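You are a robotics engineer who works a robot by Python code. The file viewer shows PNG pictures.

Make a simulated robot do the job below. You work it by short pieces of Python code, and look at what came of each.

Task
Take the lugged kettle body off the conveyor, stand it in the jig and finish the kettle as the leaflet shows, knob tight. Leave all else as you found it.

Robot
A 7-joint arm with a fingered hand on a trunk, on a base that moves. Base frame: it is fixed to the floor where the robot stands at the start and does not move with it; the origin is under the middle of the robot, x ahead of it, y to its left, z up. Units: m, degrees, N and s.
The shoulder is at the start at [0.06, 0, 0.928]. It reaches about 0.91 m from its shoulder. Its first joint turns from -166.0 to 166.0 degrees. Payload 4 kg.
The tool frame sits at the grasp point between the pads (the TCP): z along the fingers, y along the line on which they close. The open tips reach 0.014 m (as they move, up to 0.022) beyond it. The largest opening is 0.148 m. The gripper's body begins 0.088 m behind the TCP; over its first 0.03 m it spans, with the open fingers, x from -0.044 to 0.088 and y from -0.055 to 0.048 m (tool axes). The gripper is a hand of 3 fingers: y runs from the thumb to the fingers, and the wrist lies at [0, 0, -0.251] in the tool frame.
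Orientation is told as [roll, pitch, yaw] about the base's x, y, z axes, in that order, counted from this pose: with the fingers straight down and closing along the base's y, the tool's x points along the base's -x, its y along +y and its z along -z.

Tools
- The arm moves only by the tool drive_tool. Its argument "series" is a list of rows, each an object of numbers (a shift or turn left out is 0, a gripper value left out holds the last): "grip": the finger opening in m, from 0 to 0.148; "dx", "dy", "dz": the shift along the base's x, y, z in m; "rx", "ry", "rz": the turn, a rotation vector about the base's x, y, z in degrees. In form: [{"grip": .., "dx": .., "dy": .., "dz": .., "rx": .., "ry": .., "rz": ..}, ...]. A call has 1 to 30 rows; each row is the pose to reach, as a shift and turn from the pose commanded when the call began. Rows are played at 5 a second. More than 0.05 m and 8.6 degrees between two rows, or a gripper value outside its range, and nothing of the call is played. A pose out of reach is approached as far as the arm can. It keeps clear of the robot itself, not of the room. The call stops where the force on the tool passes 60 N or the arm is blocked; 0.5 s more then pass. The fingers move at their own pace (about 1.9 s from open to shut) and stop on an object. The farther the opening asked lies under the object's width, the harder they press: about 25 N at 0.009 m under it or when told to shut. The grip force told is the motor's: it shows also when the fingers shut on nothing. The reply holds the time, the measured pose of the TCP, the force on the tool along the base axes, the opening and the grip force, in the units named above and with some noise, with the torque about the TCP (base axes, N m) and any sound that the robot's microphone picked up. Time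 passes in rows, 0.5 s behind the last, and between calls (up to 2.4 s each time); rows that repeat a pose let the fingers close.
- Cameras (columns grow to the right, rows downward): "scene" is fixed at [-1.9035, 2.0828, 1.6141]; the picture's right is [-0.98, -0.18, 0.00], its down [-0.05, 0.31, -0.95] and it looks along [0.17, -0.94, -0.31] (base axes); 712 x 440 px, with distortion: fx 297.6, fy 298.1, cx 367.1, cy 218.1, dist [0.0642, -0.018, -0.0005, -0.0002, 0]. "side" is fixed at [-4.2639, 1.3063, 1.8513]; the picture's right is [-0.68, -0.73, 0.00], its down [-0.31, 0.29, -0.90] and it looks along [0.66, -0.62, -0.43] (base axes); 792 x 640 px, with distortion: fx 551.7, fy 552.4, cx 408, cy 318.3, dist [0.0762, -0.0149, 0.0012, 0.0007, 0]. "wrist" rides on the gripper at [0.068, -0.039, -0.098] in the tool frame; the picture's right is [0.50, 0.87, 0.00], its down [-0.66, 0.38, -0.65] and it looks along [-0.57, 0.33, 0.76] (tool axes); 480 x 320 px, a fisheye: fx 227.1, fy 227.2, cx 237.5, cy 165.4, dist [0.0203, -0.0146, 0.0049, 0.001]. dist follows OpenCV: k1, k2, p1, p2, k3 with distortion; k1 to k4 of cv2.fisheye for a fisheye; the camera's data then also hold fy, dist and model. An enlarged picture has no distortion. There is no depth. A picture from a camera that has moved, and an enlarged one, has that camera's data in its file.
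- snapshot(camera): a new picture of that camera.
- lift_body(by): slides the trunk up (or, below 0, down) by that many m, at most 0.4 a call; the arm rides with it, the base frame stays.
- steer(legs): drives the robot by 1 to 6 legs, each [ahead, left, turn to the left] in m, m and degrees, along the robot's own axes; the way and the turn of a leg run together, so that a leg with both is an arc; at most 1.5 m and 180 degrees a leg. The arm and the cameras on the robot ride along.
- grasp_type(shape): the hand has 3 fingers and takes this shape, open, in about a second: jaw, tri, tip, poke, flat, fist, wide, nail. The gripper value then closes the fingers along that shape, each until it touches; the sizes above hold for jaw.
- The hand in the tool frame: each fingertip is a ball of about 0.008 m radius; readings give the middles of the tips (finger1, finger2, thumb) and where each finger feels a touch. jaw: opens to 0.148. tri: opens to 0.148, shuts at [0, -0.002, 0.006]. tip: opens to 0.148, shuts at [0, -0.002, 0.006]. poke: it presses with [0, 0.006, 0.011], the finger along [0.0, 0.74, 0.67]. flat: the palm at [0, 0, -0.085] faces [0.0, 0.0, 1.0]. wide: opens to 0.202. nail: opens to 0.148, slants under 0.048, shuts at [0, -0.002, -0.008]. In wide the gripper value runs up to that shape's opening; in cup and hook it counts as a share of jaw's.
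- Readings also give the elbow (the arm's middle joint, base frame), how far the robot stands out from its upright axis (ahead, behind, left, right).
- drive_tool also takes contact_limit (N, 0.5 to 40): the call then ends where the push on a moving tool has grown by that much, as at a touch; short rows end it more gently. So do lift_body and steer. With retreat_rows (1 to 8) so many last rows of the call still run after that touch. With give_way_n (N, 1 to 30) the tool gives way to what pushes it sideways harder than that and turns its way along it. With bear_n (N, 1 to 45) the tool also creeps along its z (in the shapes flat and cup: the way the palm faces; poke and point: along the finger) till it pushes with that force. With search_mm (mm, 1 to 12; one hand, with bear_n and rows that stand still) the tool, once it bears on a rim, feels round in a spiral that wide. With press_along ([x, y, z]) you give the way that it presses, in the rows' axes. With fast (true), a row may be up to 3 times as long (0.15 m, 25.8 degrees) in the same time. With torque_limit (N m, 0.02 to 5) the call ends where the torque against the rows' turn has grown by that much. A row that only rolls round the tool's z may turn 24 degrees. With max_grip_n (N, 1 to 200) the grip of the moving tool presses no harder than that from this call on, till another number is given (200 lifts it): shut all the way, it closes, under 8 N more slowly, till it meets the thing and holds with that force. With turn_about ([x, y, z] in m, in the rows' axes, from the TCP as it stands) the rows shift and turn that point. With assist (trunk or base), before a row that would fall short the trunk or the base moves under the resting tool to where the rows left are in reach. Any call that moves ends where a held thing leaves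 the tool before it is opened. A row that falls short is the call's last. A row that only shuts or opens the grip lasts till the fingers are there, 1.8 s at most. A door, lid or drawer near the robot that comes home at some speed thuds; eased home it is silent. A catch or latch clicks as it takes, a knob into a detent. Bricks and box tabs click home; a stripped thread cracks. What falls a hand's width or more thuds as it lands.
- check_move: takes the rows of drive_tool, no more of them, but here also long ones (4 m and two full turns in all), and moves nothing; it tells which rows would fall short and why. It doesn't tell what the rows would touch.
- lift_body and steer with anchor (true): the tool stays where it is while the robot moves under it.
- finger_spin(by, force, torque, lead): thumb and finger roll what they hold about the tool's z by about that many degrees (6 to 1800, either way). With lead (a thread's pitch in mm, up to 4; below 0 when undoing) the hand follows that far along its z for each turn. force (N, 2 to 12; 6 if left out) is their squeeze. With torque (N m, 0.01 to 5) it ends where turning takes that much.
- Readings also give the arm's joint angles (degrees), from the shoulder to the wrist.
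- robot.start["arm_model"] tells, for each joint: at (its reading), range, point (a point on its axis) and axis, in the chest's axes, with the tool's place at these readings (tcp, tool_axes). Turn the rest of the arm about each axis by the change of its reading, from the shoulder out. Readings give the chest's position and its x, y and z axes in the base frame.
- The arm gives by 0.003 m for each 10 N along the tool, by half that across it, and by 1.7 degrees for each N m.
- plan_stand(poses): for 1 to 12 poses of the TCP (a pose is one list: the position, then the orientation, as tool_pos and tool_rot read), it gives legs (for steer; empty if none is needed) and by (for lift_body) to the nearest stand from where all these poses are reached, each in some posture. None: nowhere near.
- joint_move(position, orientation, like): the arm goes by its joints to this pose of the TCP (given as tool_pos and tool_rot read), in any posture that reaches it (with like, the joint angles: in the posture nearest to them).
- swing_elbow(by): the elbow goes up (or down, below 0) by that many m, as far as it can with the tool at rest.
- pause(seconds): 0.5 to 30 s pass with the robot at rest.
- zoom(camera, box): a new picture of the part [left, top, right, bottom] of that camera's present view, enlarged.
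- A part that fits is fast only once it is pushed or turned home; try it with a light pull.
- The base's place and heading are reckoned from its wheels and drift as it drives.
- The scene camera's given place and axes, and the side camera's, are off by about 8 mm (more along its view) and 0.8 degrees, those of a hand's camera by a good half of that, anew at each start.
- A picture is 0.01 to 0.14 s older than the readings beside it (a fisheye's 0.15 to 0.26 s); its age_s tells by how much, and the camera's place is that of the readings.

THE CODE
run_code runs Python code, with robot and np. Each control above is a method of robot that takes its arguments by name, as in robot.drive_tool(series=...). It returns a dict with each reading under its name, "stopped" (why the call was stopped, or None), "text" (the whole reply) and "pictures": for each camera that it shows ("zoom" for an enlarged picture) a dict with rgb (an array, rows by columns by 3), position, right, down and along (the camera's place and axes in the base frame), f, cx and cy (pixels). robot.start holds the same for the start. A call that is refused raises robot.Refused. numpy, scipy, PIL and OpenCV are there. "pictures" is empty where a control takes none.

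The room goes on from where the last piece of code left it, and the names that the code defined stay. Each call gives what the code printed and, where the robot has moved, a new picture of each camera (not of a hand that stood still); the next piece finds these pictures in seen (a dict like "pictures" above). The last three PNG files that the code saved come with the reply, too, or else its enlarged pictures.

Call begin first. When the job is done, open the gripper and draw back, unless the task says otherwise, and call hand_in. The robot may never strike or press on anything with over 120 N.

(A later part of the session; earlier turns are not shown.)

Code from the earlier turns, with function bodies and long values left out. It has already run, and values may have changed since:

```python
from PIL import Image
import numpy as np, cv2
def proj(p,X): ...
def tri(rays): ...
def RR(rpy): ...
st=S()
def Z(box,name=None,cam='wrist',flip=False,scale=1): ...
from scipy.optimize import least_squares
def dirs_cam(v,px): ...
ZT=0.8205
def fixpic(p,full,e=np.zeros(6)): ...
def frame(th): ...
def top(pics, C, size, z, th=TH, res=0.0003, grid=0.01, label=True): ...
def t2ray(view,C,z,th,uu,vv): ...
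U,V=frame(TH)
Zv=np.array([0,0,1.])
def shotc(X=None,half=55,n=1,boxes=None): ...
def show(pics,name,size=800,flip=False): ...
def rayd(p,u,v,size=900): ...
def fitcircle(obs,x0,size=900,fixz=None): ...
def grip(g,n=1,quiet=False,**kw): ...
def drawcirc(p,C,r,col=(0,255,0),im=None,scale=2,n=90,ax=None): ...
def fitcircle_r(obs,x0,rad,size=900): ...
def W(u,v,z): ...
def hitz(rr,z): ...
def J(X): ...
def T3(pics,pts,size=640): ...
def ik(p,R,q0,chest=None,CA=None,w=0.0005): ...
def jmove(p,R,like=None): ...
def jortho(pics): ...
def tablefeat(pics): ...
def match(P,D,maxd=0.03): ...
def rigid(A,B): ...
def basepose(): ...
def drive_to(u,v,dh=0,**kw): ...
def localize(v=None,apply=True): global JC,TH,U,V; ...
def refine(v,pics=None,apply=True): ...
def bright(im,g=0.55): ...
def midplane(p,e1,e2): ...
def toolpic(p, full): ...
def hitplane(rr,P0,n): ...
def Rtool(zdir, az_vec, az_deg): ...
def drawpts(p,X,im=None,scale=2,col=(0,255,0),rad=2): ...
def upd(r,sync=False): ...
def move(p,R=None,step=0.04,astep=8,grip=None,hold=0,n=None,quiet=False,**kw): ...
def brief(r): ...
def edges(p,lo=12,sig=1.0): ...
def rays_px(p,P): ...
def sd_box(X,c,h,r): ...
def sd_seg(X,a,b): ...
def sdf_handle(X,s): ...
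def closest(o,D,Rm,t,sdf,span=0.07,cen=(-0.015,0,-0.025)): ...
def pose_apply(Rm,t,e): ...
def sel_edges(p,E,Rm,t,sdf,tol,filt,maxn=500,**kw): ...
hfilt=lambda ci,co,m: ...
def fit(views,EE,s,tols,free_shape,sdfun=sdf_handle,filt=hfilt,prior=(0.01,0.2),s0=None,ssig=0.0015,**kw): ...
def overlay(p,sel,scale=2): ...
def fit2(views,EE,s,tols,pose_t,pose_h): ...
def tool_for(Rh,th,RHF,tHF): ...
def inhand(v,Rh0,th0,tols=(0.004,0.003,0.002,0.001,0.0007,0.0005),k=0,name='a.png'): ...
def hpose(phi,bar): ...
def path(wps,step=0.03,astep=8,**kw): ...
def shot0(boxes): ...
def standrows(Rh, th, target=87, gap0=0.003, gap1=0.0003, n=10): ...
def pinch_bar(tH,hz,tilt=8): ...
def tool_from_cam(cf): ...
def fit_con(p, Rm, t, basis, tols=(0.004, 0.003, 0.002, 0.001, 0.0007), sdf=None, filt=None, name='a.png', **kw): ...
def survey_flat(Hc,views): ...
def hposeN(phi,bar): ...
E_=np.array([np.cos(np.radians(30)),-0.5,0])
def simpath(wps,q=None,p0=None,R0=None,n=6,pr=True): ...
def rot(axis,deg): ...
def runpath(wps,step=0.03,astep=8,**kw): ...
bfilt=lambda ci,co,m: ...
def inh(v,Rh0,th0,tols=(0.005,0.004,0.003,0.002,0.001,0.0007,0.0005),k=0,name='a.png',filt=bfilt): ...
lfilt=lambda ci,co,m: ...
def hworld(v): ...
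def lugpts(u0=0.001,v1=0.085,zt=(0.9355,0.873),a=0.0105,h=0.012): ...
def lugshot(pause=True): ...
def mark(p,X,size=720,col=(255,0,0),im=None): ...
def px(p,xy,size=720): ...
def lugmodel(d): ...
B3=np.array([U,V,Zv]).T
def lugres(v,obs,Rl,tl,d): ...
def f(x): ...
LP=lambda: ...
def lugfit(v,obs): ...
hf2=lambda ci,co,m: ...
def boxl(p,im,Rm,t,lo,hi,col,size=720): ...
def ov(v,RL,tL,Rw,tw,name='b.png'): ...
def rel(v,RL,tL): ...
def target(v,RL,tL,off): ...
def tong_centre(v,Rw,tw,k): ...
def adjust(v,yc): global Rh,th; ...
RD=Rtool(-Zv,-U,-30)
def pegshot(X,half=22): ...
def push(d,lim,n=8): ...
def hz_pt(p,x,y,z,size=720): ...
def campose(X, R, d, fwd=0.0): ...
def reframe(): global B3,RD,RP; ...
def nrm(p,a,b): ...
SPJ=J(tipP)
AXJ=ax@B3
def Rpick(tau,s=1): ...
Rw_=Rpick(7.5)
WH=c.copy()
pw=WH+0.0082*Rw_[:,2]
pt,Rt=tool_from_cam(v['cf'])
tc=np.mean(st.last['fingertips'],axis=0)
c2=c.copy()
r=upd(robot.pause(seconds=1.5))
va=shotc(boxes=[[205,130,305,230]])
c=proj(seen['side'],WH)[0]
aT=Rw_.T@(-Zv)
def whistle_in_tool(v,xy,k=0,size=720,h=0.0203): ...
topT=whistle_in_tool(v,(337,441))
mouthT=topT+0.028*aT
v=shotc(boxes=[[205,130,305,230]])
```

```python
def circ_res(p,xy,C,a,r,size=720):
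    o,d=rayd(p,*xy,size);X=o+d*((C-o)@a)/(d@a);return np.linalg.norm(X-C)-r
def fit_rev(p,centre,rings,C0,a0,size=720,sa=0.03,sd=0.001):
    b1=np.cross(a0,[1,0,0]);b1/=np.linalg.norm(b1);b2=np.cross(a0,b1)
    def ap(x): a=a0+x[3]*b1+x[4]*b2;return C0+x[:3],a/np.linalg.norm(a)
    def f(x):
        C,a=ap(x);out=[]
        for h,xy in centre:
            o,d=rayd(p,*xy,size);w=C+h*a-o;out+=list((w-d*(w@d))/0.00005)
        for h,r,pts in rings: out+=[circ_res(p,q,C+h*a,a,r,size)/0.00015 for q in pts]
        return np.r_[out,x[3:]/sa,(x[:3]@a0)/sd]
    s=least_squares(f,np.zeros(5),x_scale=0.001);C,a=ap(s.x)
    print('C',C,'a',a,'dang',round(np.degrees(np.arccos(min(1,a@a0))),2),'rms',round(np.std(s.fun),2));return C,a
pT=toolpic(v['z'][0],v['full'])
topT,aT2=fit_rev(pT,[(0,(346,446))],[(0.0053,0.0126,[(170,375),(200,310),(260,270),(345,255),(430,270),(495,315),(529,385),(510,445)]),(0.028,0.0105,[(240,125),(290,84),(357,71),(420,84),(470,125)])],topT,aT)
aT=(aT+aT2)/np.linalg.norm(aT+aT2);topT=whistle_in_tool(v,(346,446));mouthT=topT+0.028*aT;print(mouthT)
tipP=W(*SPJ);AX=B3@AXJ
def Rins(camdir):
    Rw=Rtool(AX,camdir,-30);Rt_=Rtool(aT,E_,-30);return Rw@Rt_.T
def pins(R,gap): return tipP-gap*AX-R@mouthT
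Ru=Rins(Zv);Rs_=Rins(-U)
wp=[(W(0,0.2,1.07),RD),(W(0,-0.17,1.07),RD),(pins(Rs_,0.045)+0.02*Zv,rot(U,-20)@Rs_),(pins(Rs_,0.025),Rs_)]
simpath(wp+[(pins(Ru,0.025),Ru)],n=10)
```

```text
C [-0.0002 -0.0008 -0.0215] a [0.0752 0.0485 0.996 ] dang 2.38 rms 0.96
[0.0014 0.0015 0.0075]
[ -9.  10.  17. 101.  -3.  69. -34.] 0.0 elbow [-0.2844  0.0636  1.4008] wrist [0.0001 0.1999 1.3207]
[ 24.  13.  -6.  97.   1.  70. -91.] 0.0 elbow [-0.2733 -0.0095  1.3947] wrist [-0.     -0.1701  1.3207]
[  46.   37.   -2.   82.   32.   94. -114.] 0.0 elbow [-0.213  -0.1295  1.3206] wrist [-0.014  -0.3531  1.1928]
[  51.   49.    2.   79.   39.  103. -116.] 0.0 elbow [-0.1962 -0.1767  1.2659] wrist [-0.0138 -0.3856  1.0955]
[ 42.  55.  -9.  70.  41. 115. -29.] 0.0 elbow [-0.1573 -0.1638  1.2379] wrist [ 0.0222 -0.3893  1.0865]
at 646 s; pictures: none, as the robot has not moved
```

```python
up_=np.cross(U,AX);up_*=np.sign(up_[2])
cam=lambda a:-U*np.cos(np.radians(a))+up_*np.sin(np.radians(a))
R1_=Rins(cam(50));R2_=Rins(cam(-25))
runpath([(W(0,0.2,1.07),RD),(W(0,-0.17,1.07),RD)],step=0.03)
runpath([(pins(R1_,0.04)+0.02*Zv,rot(U,-20)@R1_),(pins(R1_,0.022),R1_)],step=0.02,astep=7);print(st.last['joint angles'])
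BW=[205,85,305,185]
i1=shotc(boxes=[BW,[205,130,305,230]])
runpath([(pins(Rins(cam(12)),0.022),Rins(cam(12))),(pins(R2_,0.022),R2_)],astep=7);print(st.last['joint angles'])
i2=shotc(boxes=[BW,[205,130,305,230]]);brief(st.last)
Image.fromarray(np.hstack([mark(q['cz'][0],[tipP,tipP+0.014*AX]) for q in (i1,i2)])).save('a.png')
Image.fromarray(np.hstack([mark(q['cz'][1],[tipP]) for q in (i1,i2)])).save('b.png')
```

```text
t 649.7 J [-0.0032 -0.1703  1.0707] rot [0.0, 0.2, -10.7] F(uvz) [ 0.5  0.7 -0.3] M [-0.02 -0.02 -0.01] gap 0.0216 gf 7.6 ('touch', [[0.0118, 0.0041, -0.0089], [-0.0098, 0.0053, -0.0082], [0.0007, -0.0142, -0.009]])
t 652.7 J [-0.0003 -0.1587  0.9859] rot [17.7, 62.2, -48.8] F(uvz) [ 0.4 -0.3  0.3] M [ 0.04 -0.04  0.  ] gap 0.0219 gf 6.5 ('touch', [[0.0114, 0.005, -0.0095], [-0.0099, 0.0051, -0.0092], [0.0013, -0.0144, -0.0081]])
[44.9, 51.2, -5.1, 74.8, 39.4, 108.6, -68.2]
t 656.0 J [ 0.0013 -0.1598  0.985 ] rot [65.9, 2.5, 12.1] F(uvz) [0.5 0.  0.8] M [0.01 0.02 0.01] gap 0.0218 gf 6.7 ('touch', [[0.0103, 0.0054, -0.0092], [-0.0094, 0.0044, -0.0093], [0.0012, -0.014, -0.009]])
[57.4, 49.8, 10.7, 80.6, 36.5, 99.8, -138.9]
t 656.5 J [-0.     -0.1593  0.9846] rot [65.8, 2.5, 12.0] F(uvz) [0.1 0.3 0.1] M [-0.    0.02 -0.03] gap 0.0218 gf 7.1 ('touch', [[0.0107, 0.0045, -0.0092], [-0.0107, 0.0036, -0.0087], [0.001, -0.0132, -0.0091]])
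at 656 s; pictures: scene, wrist, side, a.png, b.png
```

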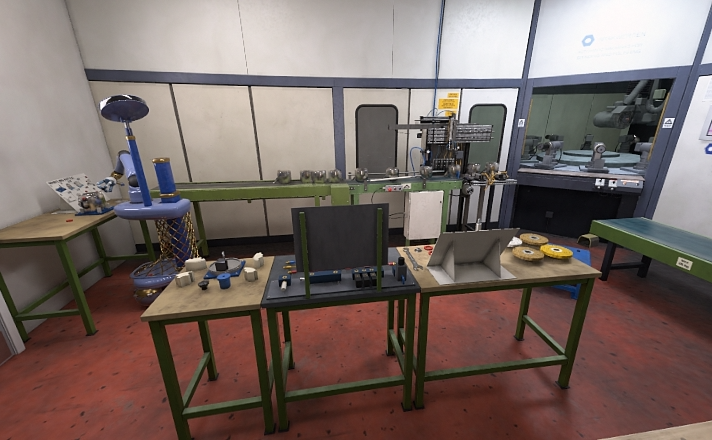

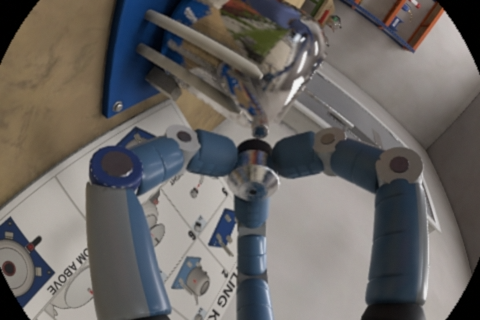

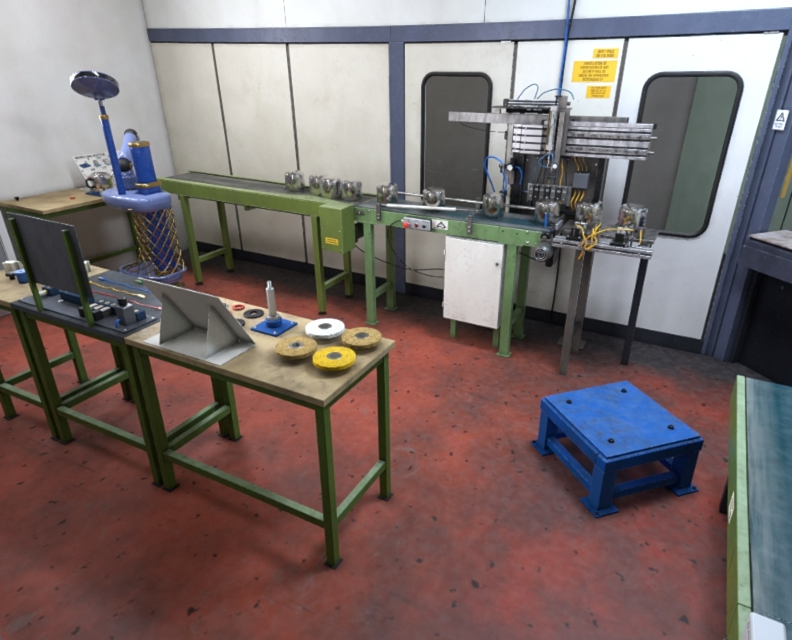

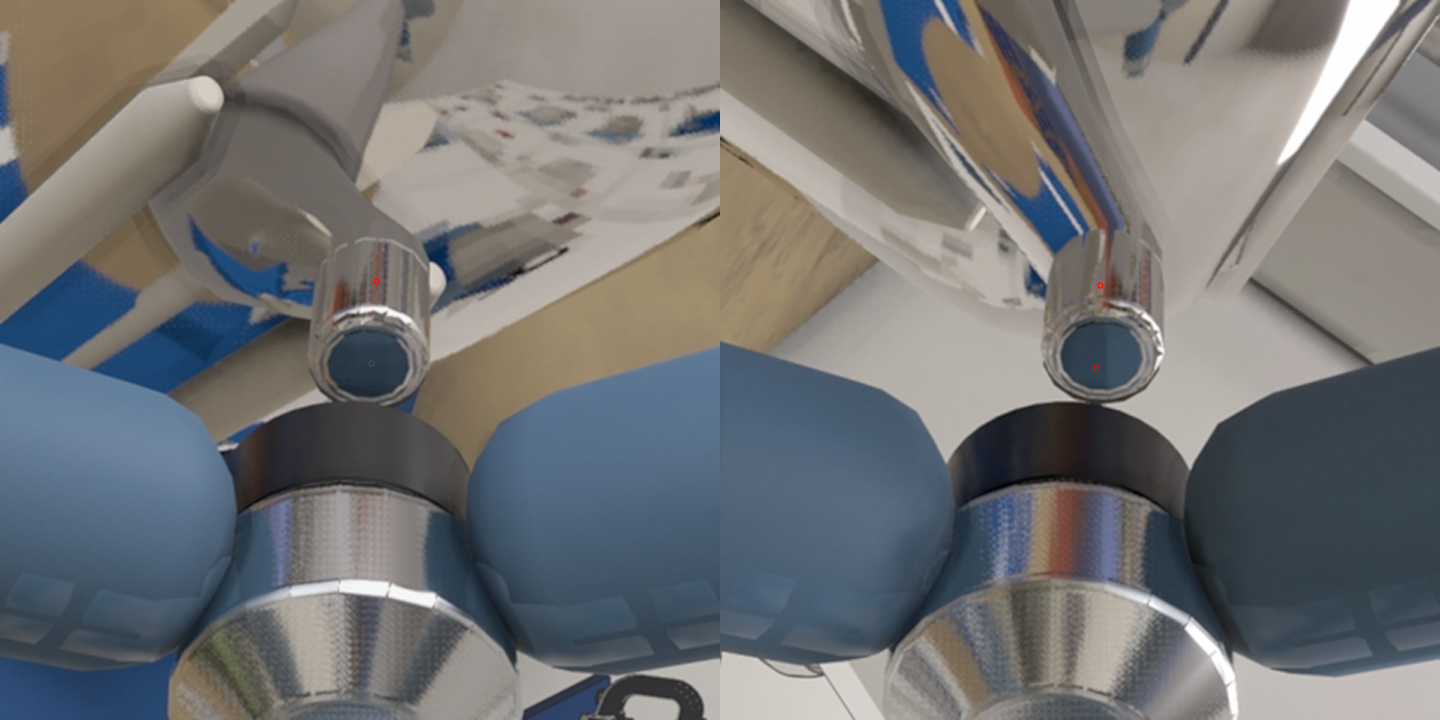

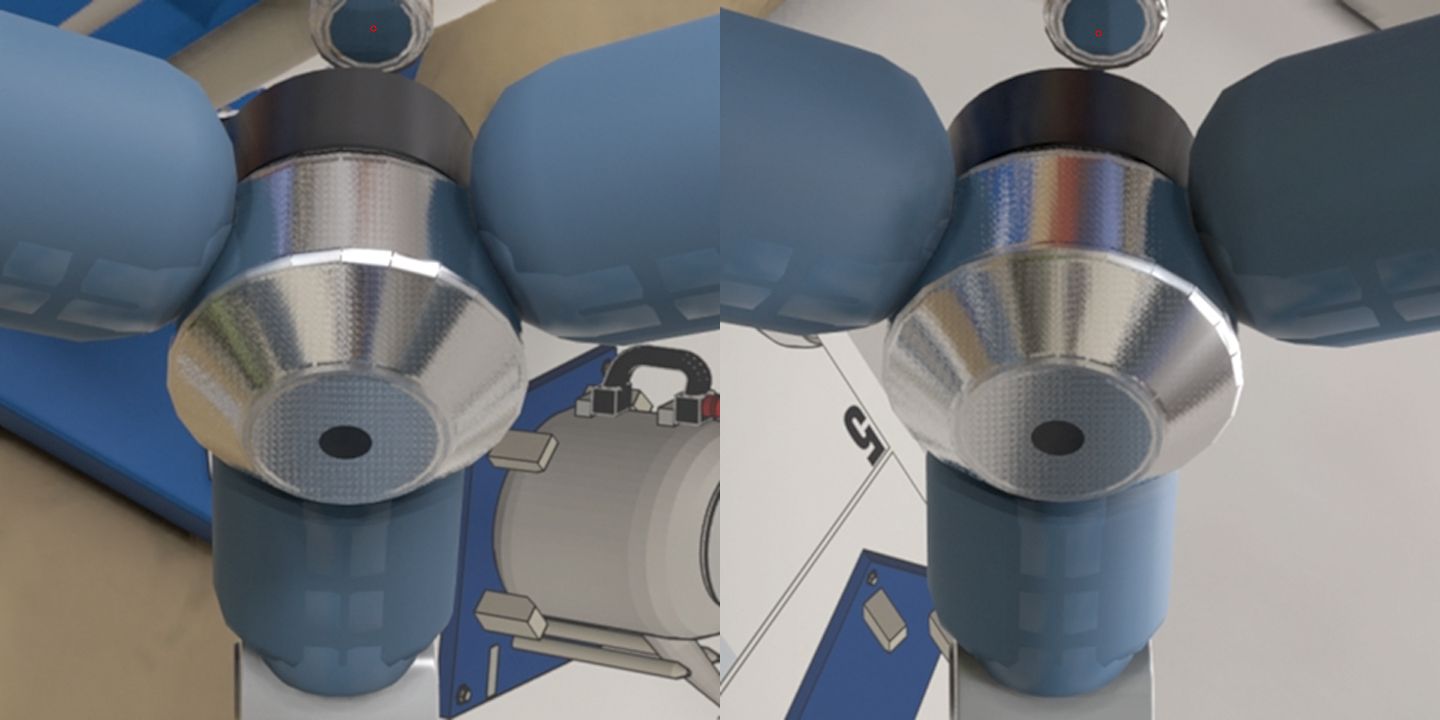

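```python
t2,e_=tri([rayd(i1['cz'][0],369,363,720),rayd(i2['cz'][0],381,355,720)]);print(J(t2),e_,SPJ)
BS=np.array([U,up_,AX]).T
for q,xy,wt,shd,col in ((i1,(369,363),(345,441),[(167,375),(198,305),(258,266),(345,250),(430,266),(493,312),(526,380),(508,440)],[(240,120),(290,82),(357,69),(420,83),(468,125)]),
                        (i2,(381,355),(338,438),[(163,372),(195,303),(255,263),(342,247),(425,262),(490,308),(522,380),(503,438)],[(233,120),(285,81),(353,68),(417,83),(468,128)])):
    pT=toolpic(q['z'][1],q['full']);C,a=fit_rev(pT,[(0,wt)],[(0.0053,0.0126,shd),(0.028,0.0105,col)],topT,aT,sd=0.0003)
    m=C+0.028*a;pt,Rt=tool_from_cam(q['cf']);pT=toolpic(q['z'][0],q['full']);o,d=rayd(pT,*xy,720)
    for gap in (0.021,0.022,0.023):
        X=o+d*((m+gap*a-o)@a)/(d@a);print(gap,np.round((Rt@(X-m-gap*a))@BS*1000,2),end=' | ')
    print('\n axis err',np.round(np.degrees((Rt@a)@BS)[:2],2),'mouth rel',np.round((pt+Rt@m-t2)@BS*1000,2),np.round((q['pos']+RR(q['rot'])@m-t2)@BS*1000,2))
```

```text
[ 0.001  -0.1293  0.975 ] [0.0006, 0.0006] [ 0.0015 -0.1297  0.9753]
C [-0.0004 -0.0007 -0.0208] a [0.0694 0.0466 0.9965] dang 1.54 rms 1.05
0.021 [0.99 0.61 0.02] | 0.022 [1.45 0.1  0.01] | 0.023 [ 1.92 -0.42  0.  ] | 
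 axis err [ 0.06 -1.56] mouth rel [ -1.97   1.55 -24.35] [ -1.51   0.54 -23.58]
C [-0.0004 -0.0012 -0.0207] a [0.0668 0.0513 0.9964] dang 1.61 rms 0.98
0.021 [-1.75  1.92  0.05] | 0.022 [-1.14  2.23  0.04] | 0.023 [-0.54  2.55  0.03] | 
 axis err [ 1.87 -0.31] mouth rel [ -1.03  -2.49 -23.26] [ -1.67  -1.6  -24.1 ]
at 656 s; pictures: none, as the robot has not moved
```

```python
move(st.p+BS@np.array([-0.0001,0.0026,0.0]),st.R,n=2,quiet=True)
move(st.p+0.012*AX,st.R,step=0.004)
i3=shotc(boxes=[[225,115,285,175]])
pt,Rt=tool_from_cam(i3['cf']);print('mouth rel',np.round((pt+Rt@m-t2)@BS*1000,2),np.round((i3['pos']+RR(i3['rot'])@m-t2)@BS*1000,2))
def ring(p,im,C,a,r,col,size=900):
    b1=np.cross(a,[1,0.1,0]);b1/=np.linalg.norm(b1);b2=np.cross(a,b1);t=np.linspace(0,2*np.pi,60)
    q=(proj(p,C+r*(np.outer(np.cos(t),b1)+np.outer(np.sin(t),b2)))+0.5)*size/p['rgb'].shape[1]-0.5
    cv2.polylines(im,[np.round(q*8).astype(np.int32)],False,col,1,cv2.LINE_AA,3)
def wview(q,gap,name='a.png'):
    pT=toolpic(q['z'][0],q['full']);im=cv2.resize(bright(pT['rgb'],0.7),(900,900),interpolation=cv2.INTER_CUBIC)
    ring(pT,im,m,a,0.0105,(255,0,0));ring(pT,im,m+(gap+0.001)*a,a,0.0055,(0,255,0));ring(pT,im,m+(gap+0.014)*a,a,0.0055,(0,255,255))
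    Image.fromarray(im).save(name)
wview(i3,0.0117)
```

```text
t 658.1 J [ 0.001  -0.1463  0.9819] rot [65.9, 2.7, 12.0] F(uvz) [-0.3  1.   0.1] M [-0.03  0.   -0.03] gap 0.0218 gf 6.8 ('touch', [[0.0097, 0.0053, -0.0086], [-0.0097, 0.0045, -0.0092], [0.0017, -0.0133, -0.0085]])
mouth rel [ -0.87  -0.46 -12.24] [ -0.53   0.44 -11.26]
at 659 s; pictures: scene, wrist, side, a.png
```

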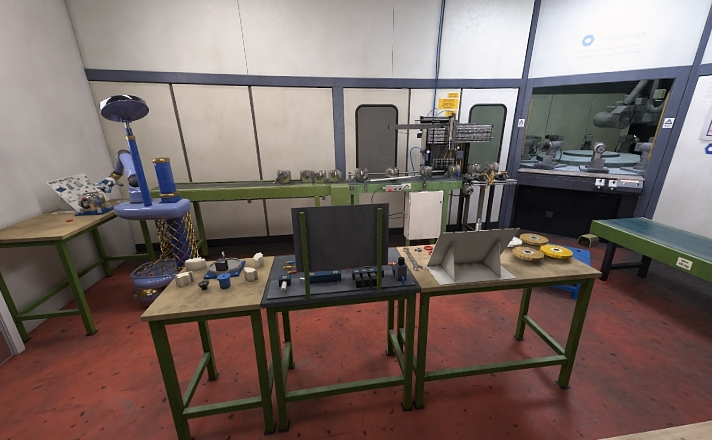

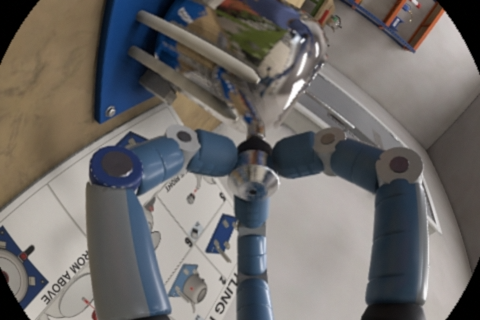

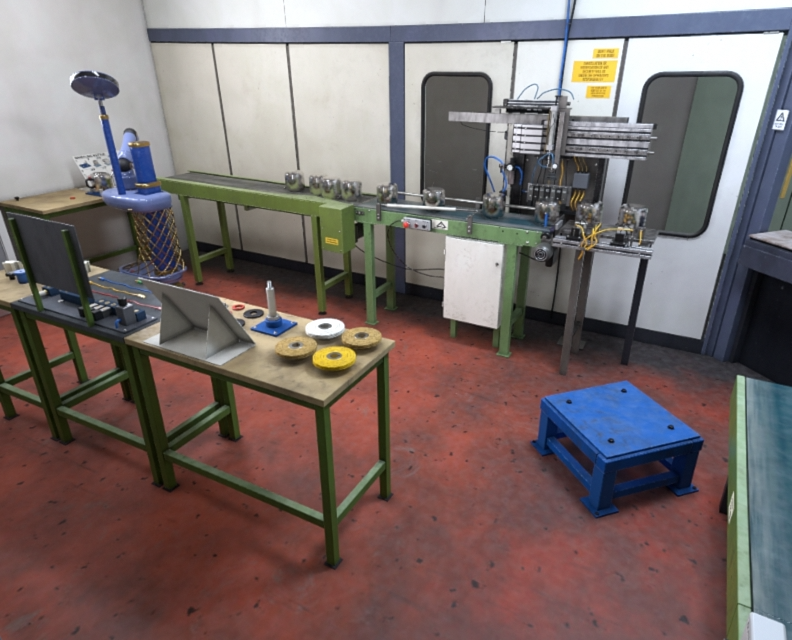

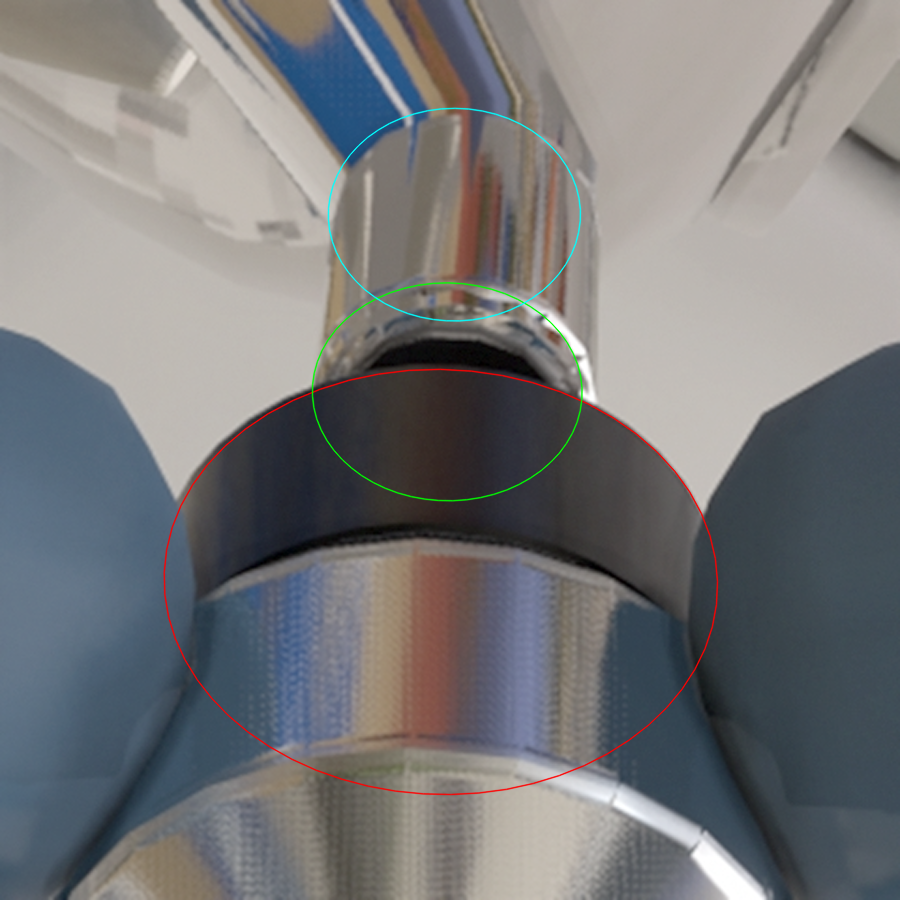

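```python
pT=toolpic(i3['z'][0],i3['full']);o,d=rayd(pT,462,394,900);AXt=Rt.T@AX
X=o+d*((m+0.0127*AXt-o)@AXt)/(d@AXt);off=Rt@(X-m-0.0127*AXt);print(off@BS*1000)
move(st.p+off+0.007*AX,st.R,n=3,quiet=True)
r=move(st.p+0.018*AX,st.R,step=0.001,contact_limit=2.5)
i4=shotc(boxes=[[225,115,285,175]]);brief(st.last)
pt,Rt=tool_from_cam(i4['cf']);mr=(pt+Rt@m-t2)@BS*1000;mr2=(i4['pos']+RR(i4['rot'])@m-t2)@BS*1000;print('mouth rel',np.round(mr,2),np.round(mr2,2))
wview(i4,-(mr[2]+mr2[2])/2000)
c=proj(seen['scene'],t2)[0];Z([c[0]-9,c[1]-6,c[0]+9,c[1]+6],'c.png','scene');
```

```text
[0.0584 0.4682 0.    ]
t 664.3 J [ 0.0017 -0.1264  0.9757] rot [65.9, 2.7, 12.0] F(uvz) [-0.9 -0.3  0.9] M [0.04 0.04 0.04] gap 0.0218 gf 8.0 ('touch', [[0.0119, 0.0056, -0.0089], [-0.0085, 0.0049, -0.009], [0.0011, -0.0137, -0.0084]])
  >> ["stopped in row 19: the force on the tool changed by as much as was asked; the commanded pose now lies on the row's line, as far along as the tool got"]
t 664.8 J [ 0.0017 -0.1265  0.9758] rot [65.8, 2.7, 12.0] F(uvz) [-0.4 -0.4  1. ] M [ 0.01 -0.    0.01] gap 0.0217 gf 6.2 ('touch', [[0.0111, 0.0043, -0.0089], [-0.0101, 0.0053, -0.0083], [0.0014, -0.0137, -0.0088]])
mouth rel [ 0.27  2.23 11.12] [-0.01  1.67  9.68]
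at 665 s; pictures: scene, wrist, side, a.png, c.png
```

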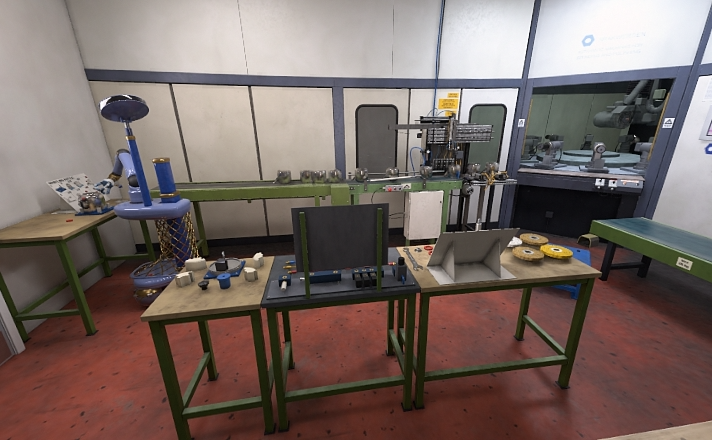

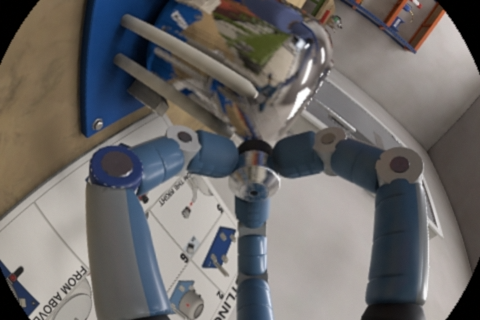

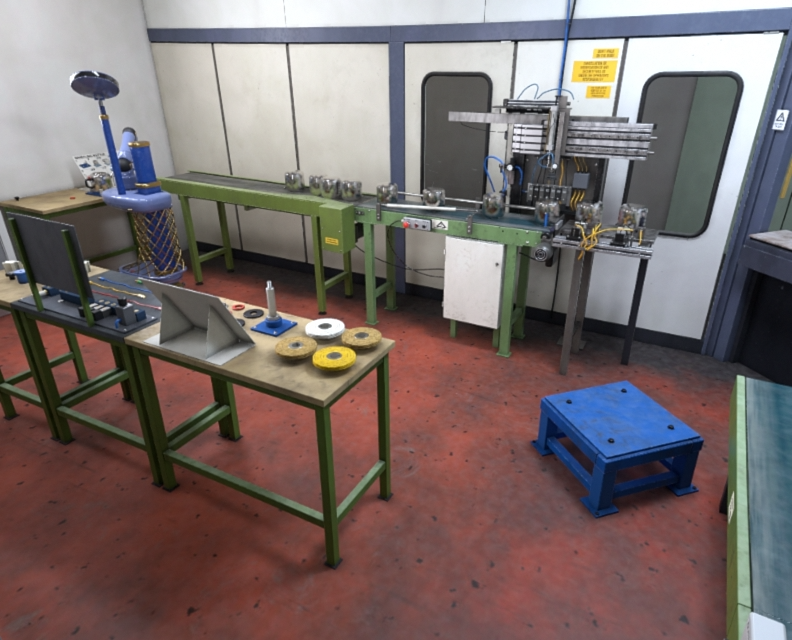

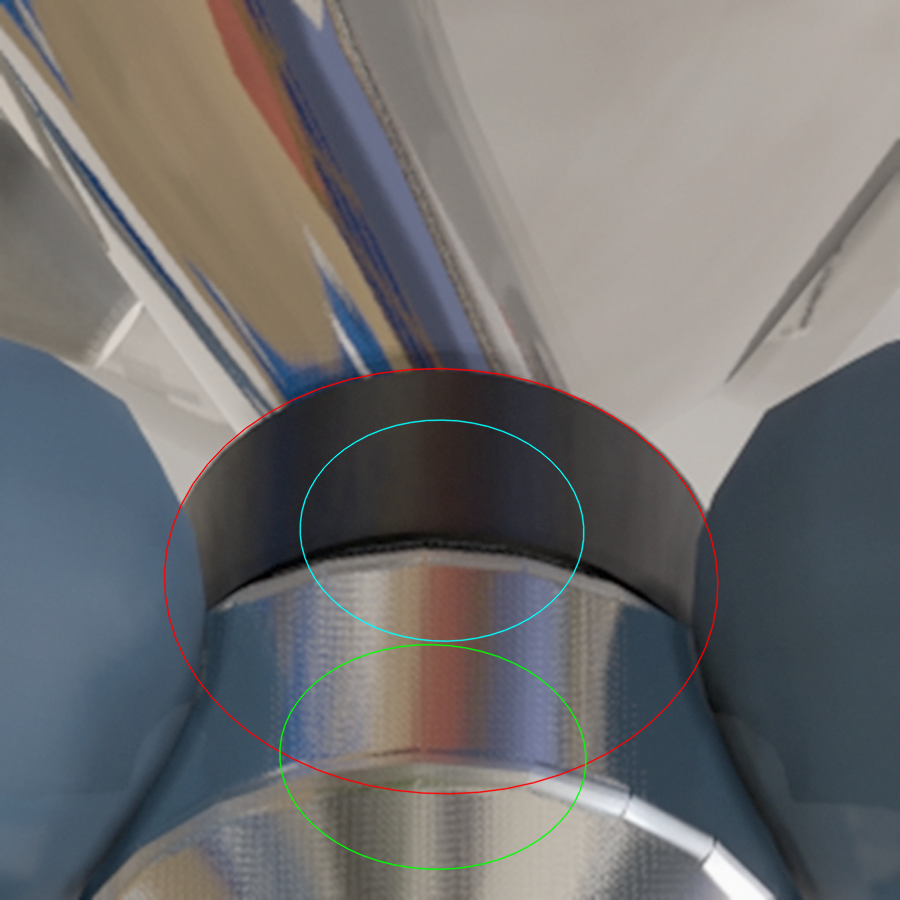

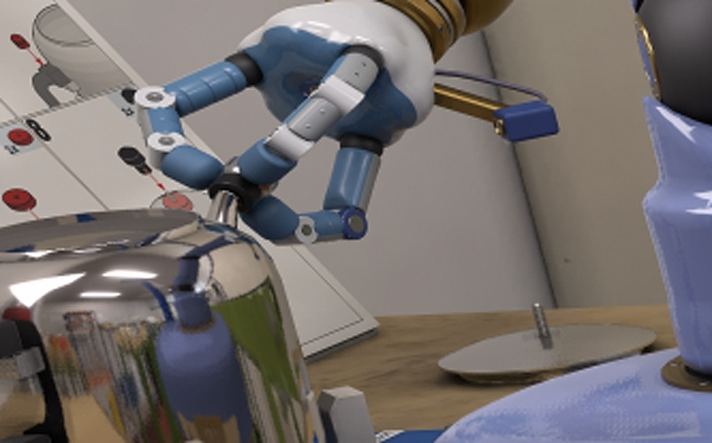

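```python
r=push(0.008*AX,8,n=10)
i4=shot0([[205,115,305,215]])
Image.fromarray(bright(i4['z'][0]['rgb'],0.7)).resize((800,800),Image.LANCZOS).save('a.png')
Z([c[0]-16,c[1]-6,c[0]+9,c[1]+12],'c.png','scene');
```

```text
t 667.1 J [ 0.0007 -0.1225  0.975 ] rot [65.8, 2.7, 12.1] F(uvz) [-1.2 -3.1  1.7] M [0.01 0.01 0.03] gap 0.0221 gf 10.6 ('touch', [[0.011, 0.0047, -0.0095], [-0.0105, 0.0045, -0.0104], [0.0006, -0.0138, -0.0103]])
  >> ["stopped in row 9: the force on the tool changed by as much as was asked; the commanded pose now lies on the row's line, as far along as the tool got"]
t 667.7 J [ 0.0007 -0.1226  0.975 ] rot [65.8, 2.7, 12.0] F(uvz) [-1.2 -3.1  1.7] M [-0.03  0.    0.04] gap 0.0221 gf 9.7 ('touch', [[0.0108, 0.0048, -0.0092], [-0.0102, 0.0054, -0.0102], [0.0018, -0.0137, -0.0093]])
[[0.0159, 0.0077, -0.0096], [-0.0144, 0.0059, -0.0091], [0.0, -0.0188, -0.0093]]
at 668 s; pictures: scene, wrist, side, a.png, c.png
```

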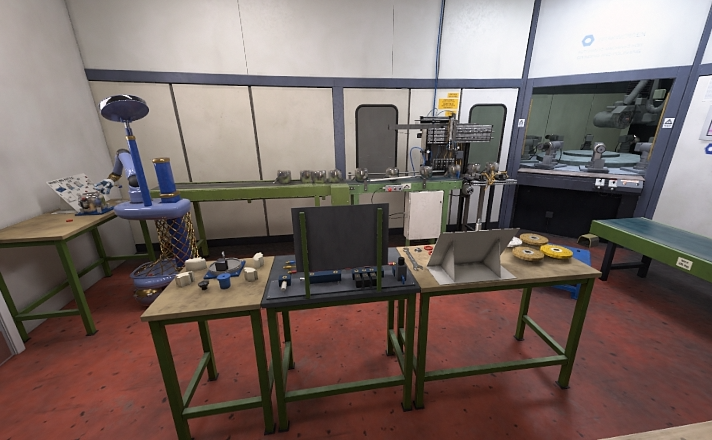

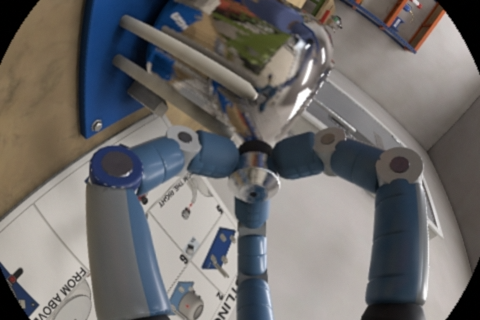

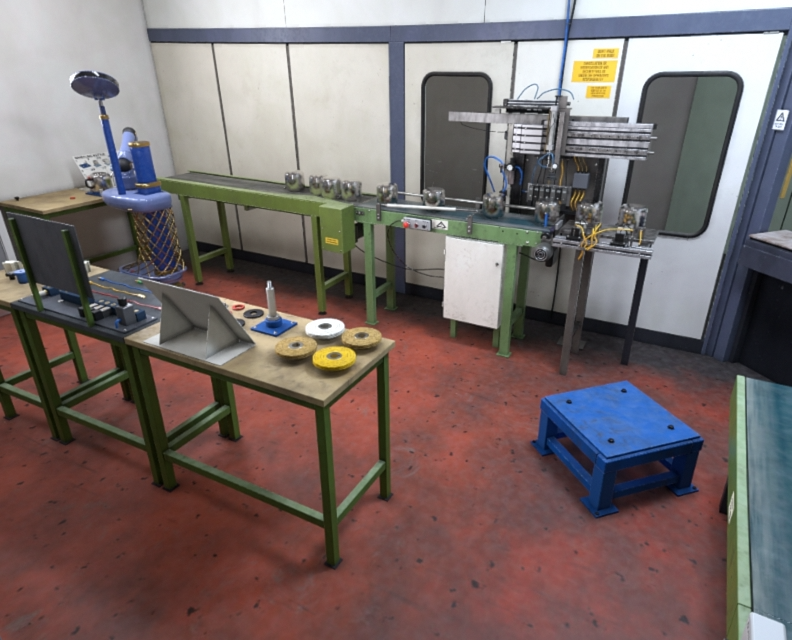

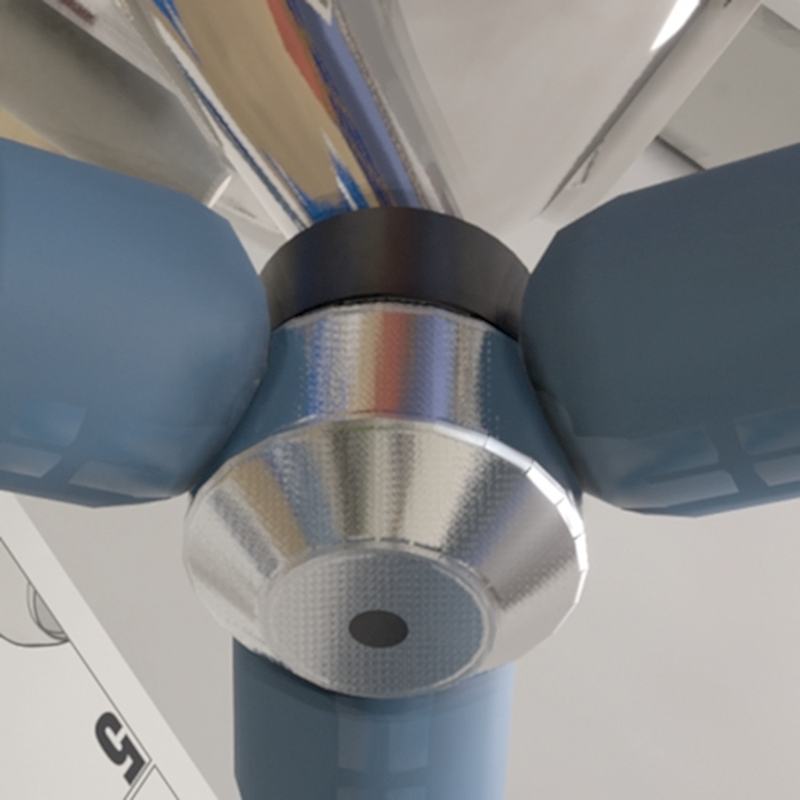

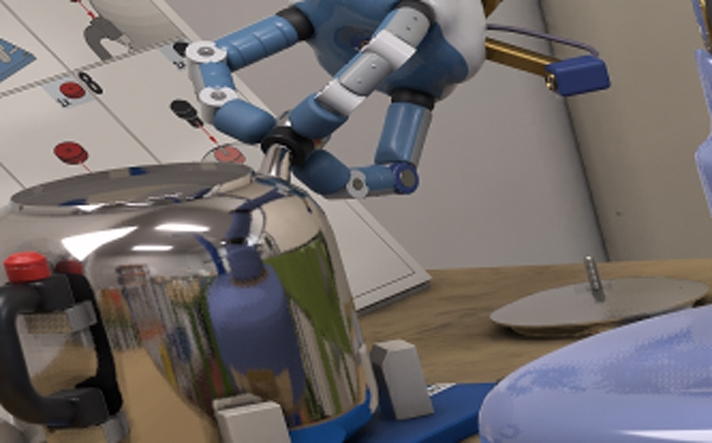

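```python
for i in range(6):
    r=move(st.p+0.0012*AX,st.R,n=2,hold=2,quiet=True)
    F=np.array(r.get('mean force',r['force']))@BS;print(J(r['tool_pos']),np.round(F,1),r['grasp_force'],r['finger_gap'],[l for l in r['text'].split('\n') if 'heard' in l],r['stopped'])
    if 'heard' in r['text'] or F[2]<-14 or r['stopped']: break
i4=shot0([[205,115,305,215]])
Image.fromarray(bright(i4['z'][0]['rgb'],0.7)).resize((800,800),Image.LANCZOS).save('a.png')
Z([c[0]-16,c[1]-6,c[0]+9,c[1]+12],'c.png','scene');
```

```text
[ 0.0006 -0.1222  0.9751] [-0.8  0.3 -3.7] 10.0 0.0221 [] None
[-0.0001 -0.1222  0.9739] [-0.4  1.8 -7.6] 9.9 0.0225 [] None
[-0.0001 -0.1219  0.9738] [-0.6  1.3 -9.1] 10.4 0.0229 [] None
[ 0.0029 -0.1197  0.9742] [ 0.7  0.1 -6.9] 10.1 0.0225 ['heard: snap'] None
at 672 s; pictures: scene, wrist, side, a.png, c.png
```

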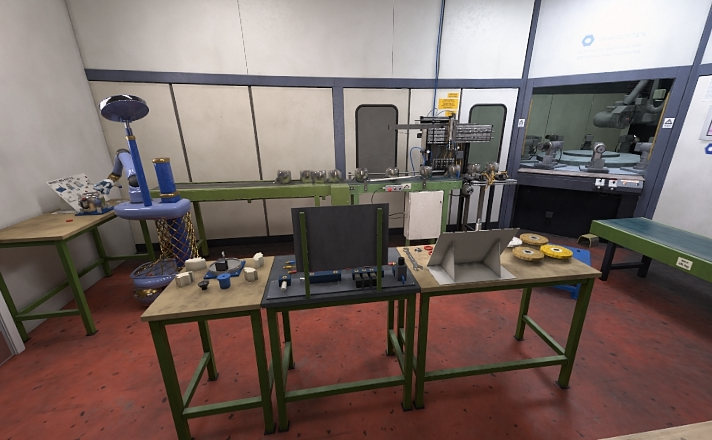

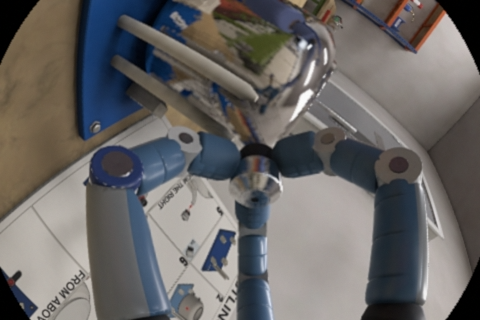

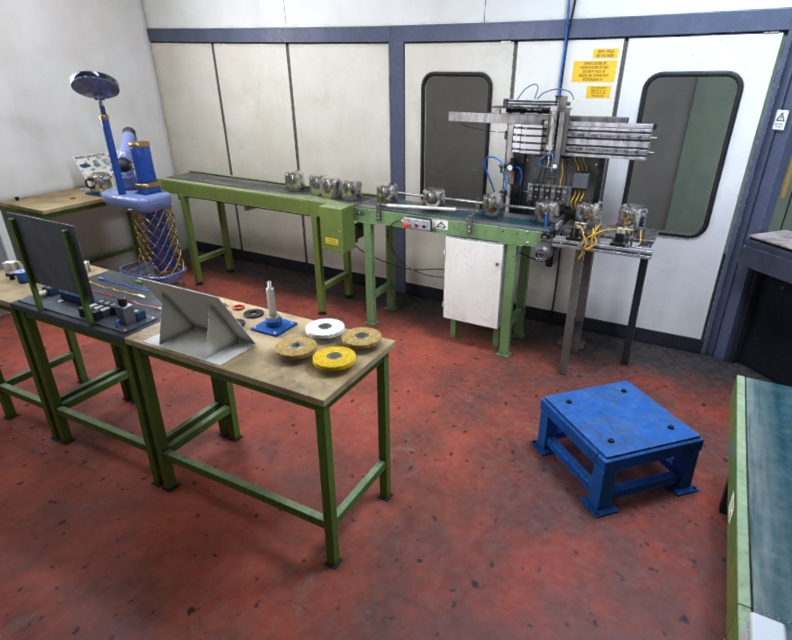

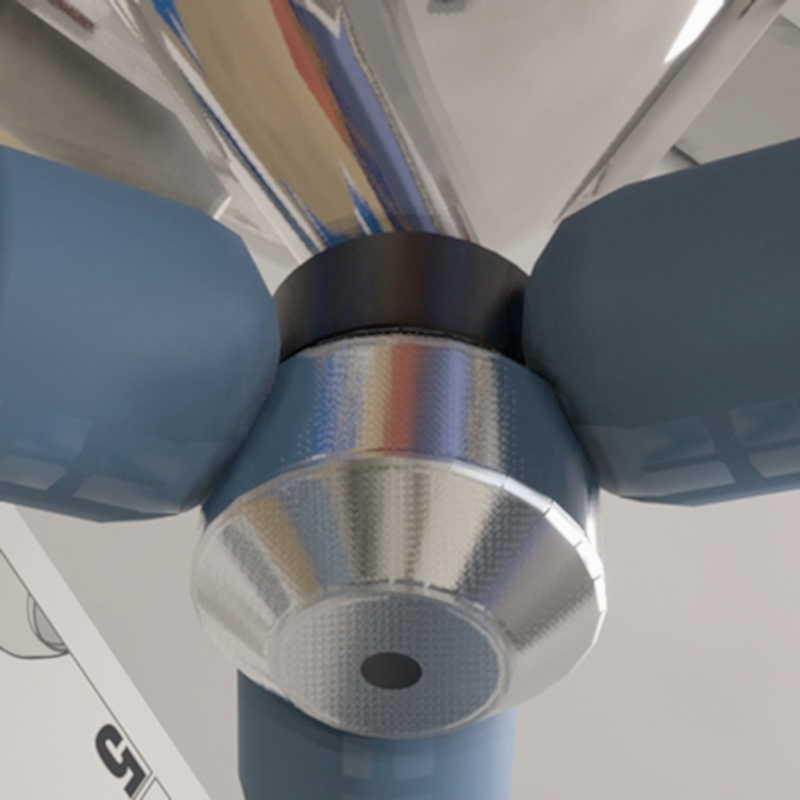

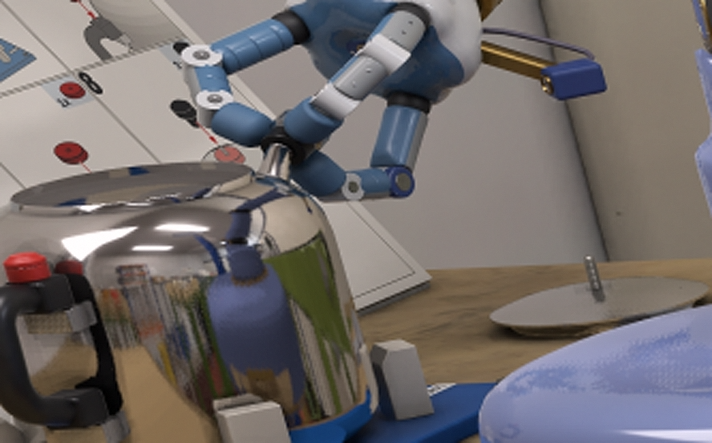

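```python
for i in range(5):
    r=move(st.p-0.0015*AX,st.R,n=2,hold=2,quiet=True)
    F=np.array(r.get('mean force',r['force']))@BS;print(J(r['tool_pos']),np.round(F,1),r['grasp_force'],r['finger_gap'],[l for l in r['text'].split('\n') if 'heard' in l],r['stopped'])
    if F[2]>1.4 or r['stopped']: break
i4=shot0([[205,115,305,215]])
Image.fromarray(bright(i4['z'][0]['rgb'],0.7)).resize((800,800),Image.LANCZOS).save('a.png')
Z([c[0]-16,c[1]-6,c[0]+9,c[1]+12],'c.png','scene');
```

```text
[ 0.0028 -0.1196  0.9726] [-0.2 -0.3 -3.5] 10.3 0.0224 [] None
[ 0.0015 -0.1201  0.9732] [ 0.3 -0.2 -2.3] 9.7 0.0221 [] None
[ 0.0014 -0.1202  0.9732] [ 0.   0.3 -0.7] 6.6 0.0213 [] None
[ 0.0024 -0.122   0.9738] [0.2 0.9 1. ] 7.4 0.0211 [] None
[ 0.0019 -0.1231  0.973 ] [ 0.3 -1.4  1.3] 7.0 0.0214 [] None
at 677 s; pictures: scene, wrist, side, a.png, c.png
```

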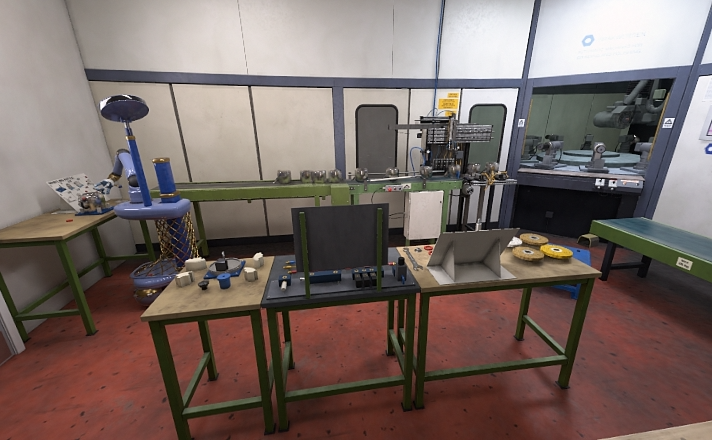

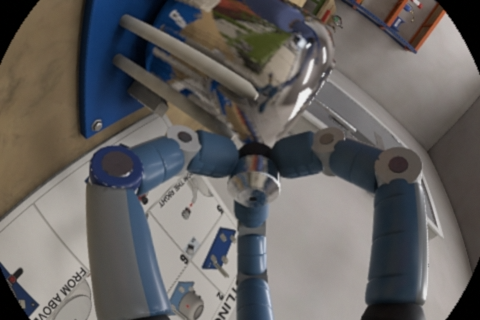

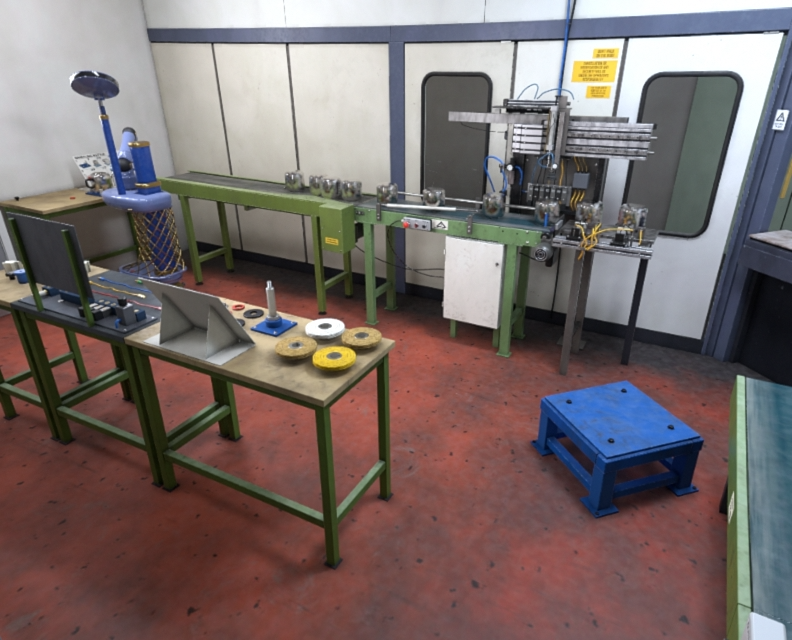

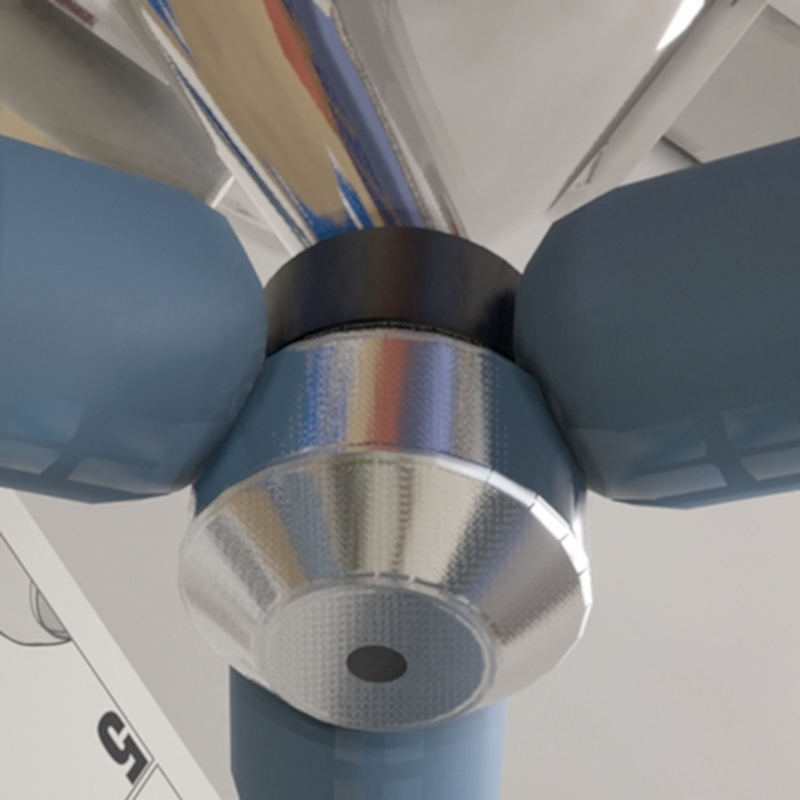

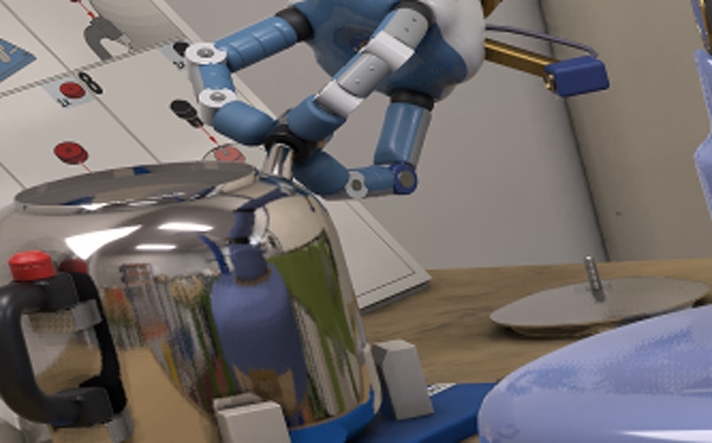

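```python
r=robot.drive_tool(series=[{'grip':0.028},{'grip':0.04},{'grip':0.04}]);upd(r);brief(r)
z=st.R[:,2]
runpath([(st.p-0.04*AX,st.R),(W(-0.01,-0.2,1.02),rot(U,-35)@st.R),(W(-0.03,-0.28,1.0),RD)],step=0.02,astep=7);print(st.last['joint angles'])
grip(0.11,quiet=True)
LID=W(-0.03,-0.306,ZT+0.012)
move(campose(LID,RD,0.21,12),RD)
l1=pegshot(LID,70)
Rb=rot(Zv,-120)@RD
runpath([(campose(LID,Rb,0.21,12),Rb)]);l2=pegshot(LID,70)
Image.fromarray(np.hstack([mark(q['cz'][0],[LID]) for q in (l1,l2)])).save('a.png')
c=proj(seen['scene'],LID)[0];Z([c[0]-7,c[1]-5,c[0]+7,c[1]+4],'c.png','scene');
```

```text
t 678.6 J [ 0.0018 -0.1235  0.9733] rot [65.8, 2.8, 12.0] F(uvz) [-0.2  0.1 -0.2] M [ 0.01 -0.   -0.04] gap 0.0391 gf 0.1
t 682.1 J [-0.0291 -0.2792  1.0013] rot [0.0, -0.1, -10.9] F(uvz) [0.1 0.5 0.6] M [-0.   -0.04  0.  ] gap 0.0392 gf 0.1
[39.4, 23.0, -4.5, 95.2, 2.0, 61.8, -104.3]
t 684.7 J [-0.0549 -0.2963  0.9223] rot [0.1, -0.1, -10.8] F(uvz) [-0.2  0.1  0.4] M [0.01 0.03 0.01] gap 0.108 gf 0.1
t 688.5 J [-0.0105 -0.288   0.9209] rot [-0.3, -0.1, -130.6] F(uvz) [0.3 0.8 0.6] M [ 0.01 -0.    0.  ] gap 0.108 gf 0.0
at 689 s; pictures: scene, wrist, side, a.png, c.png
```

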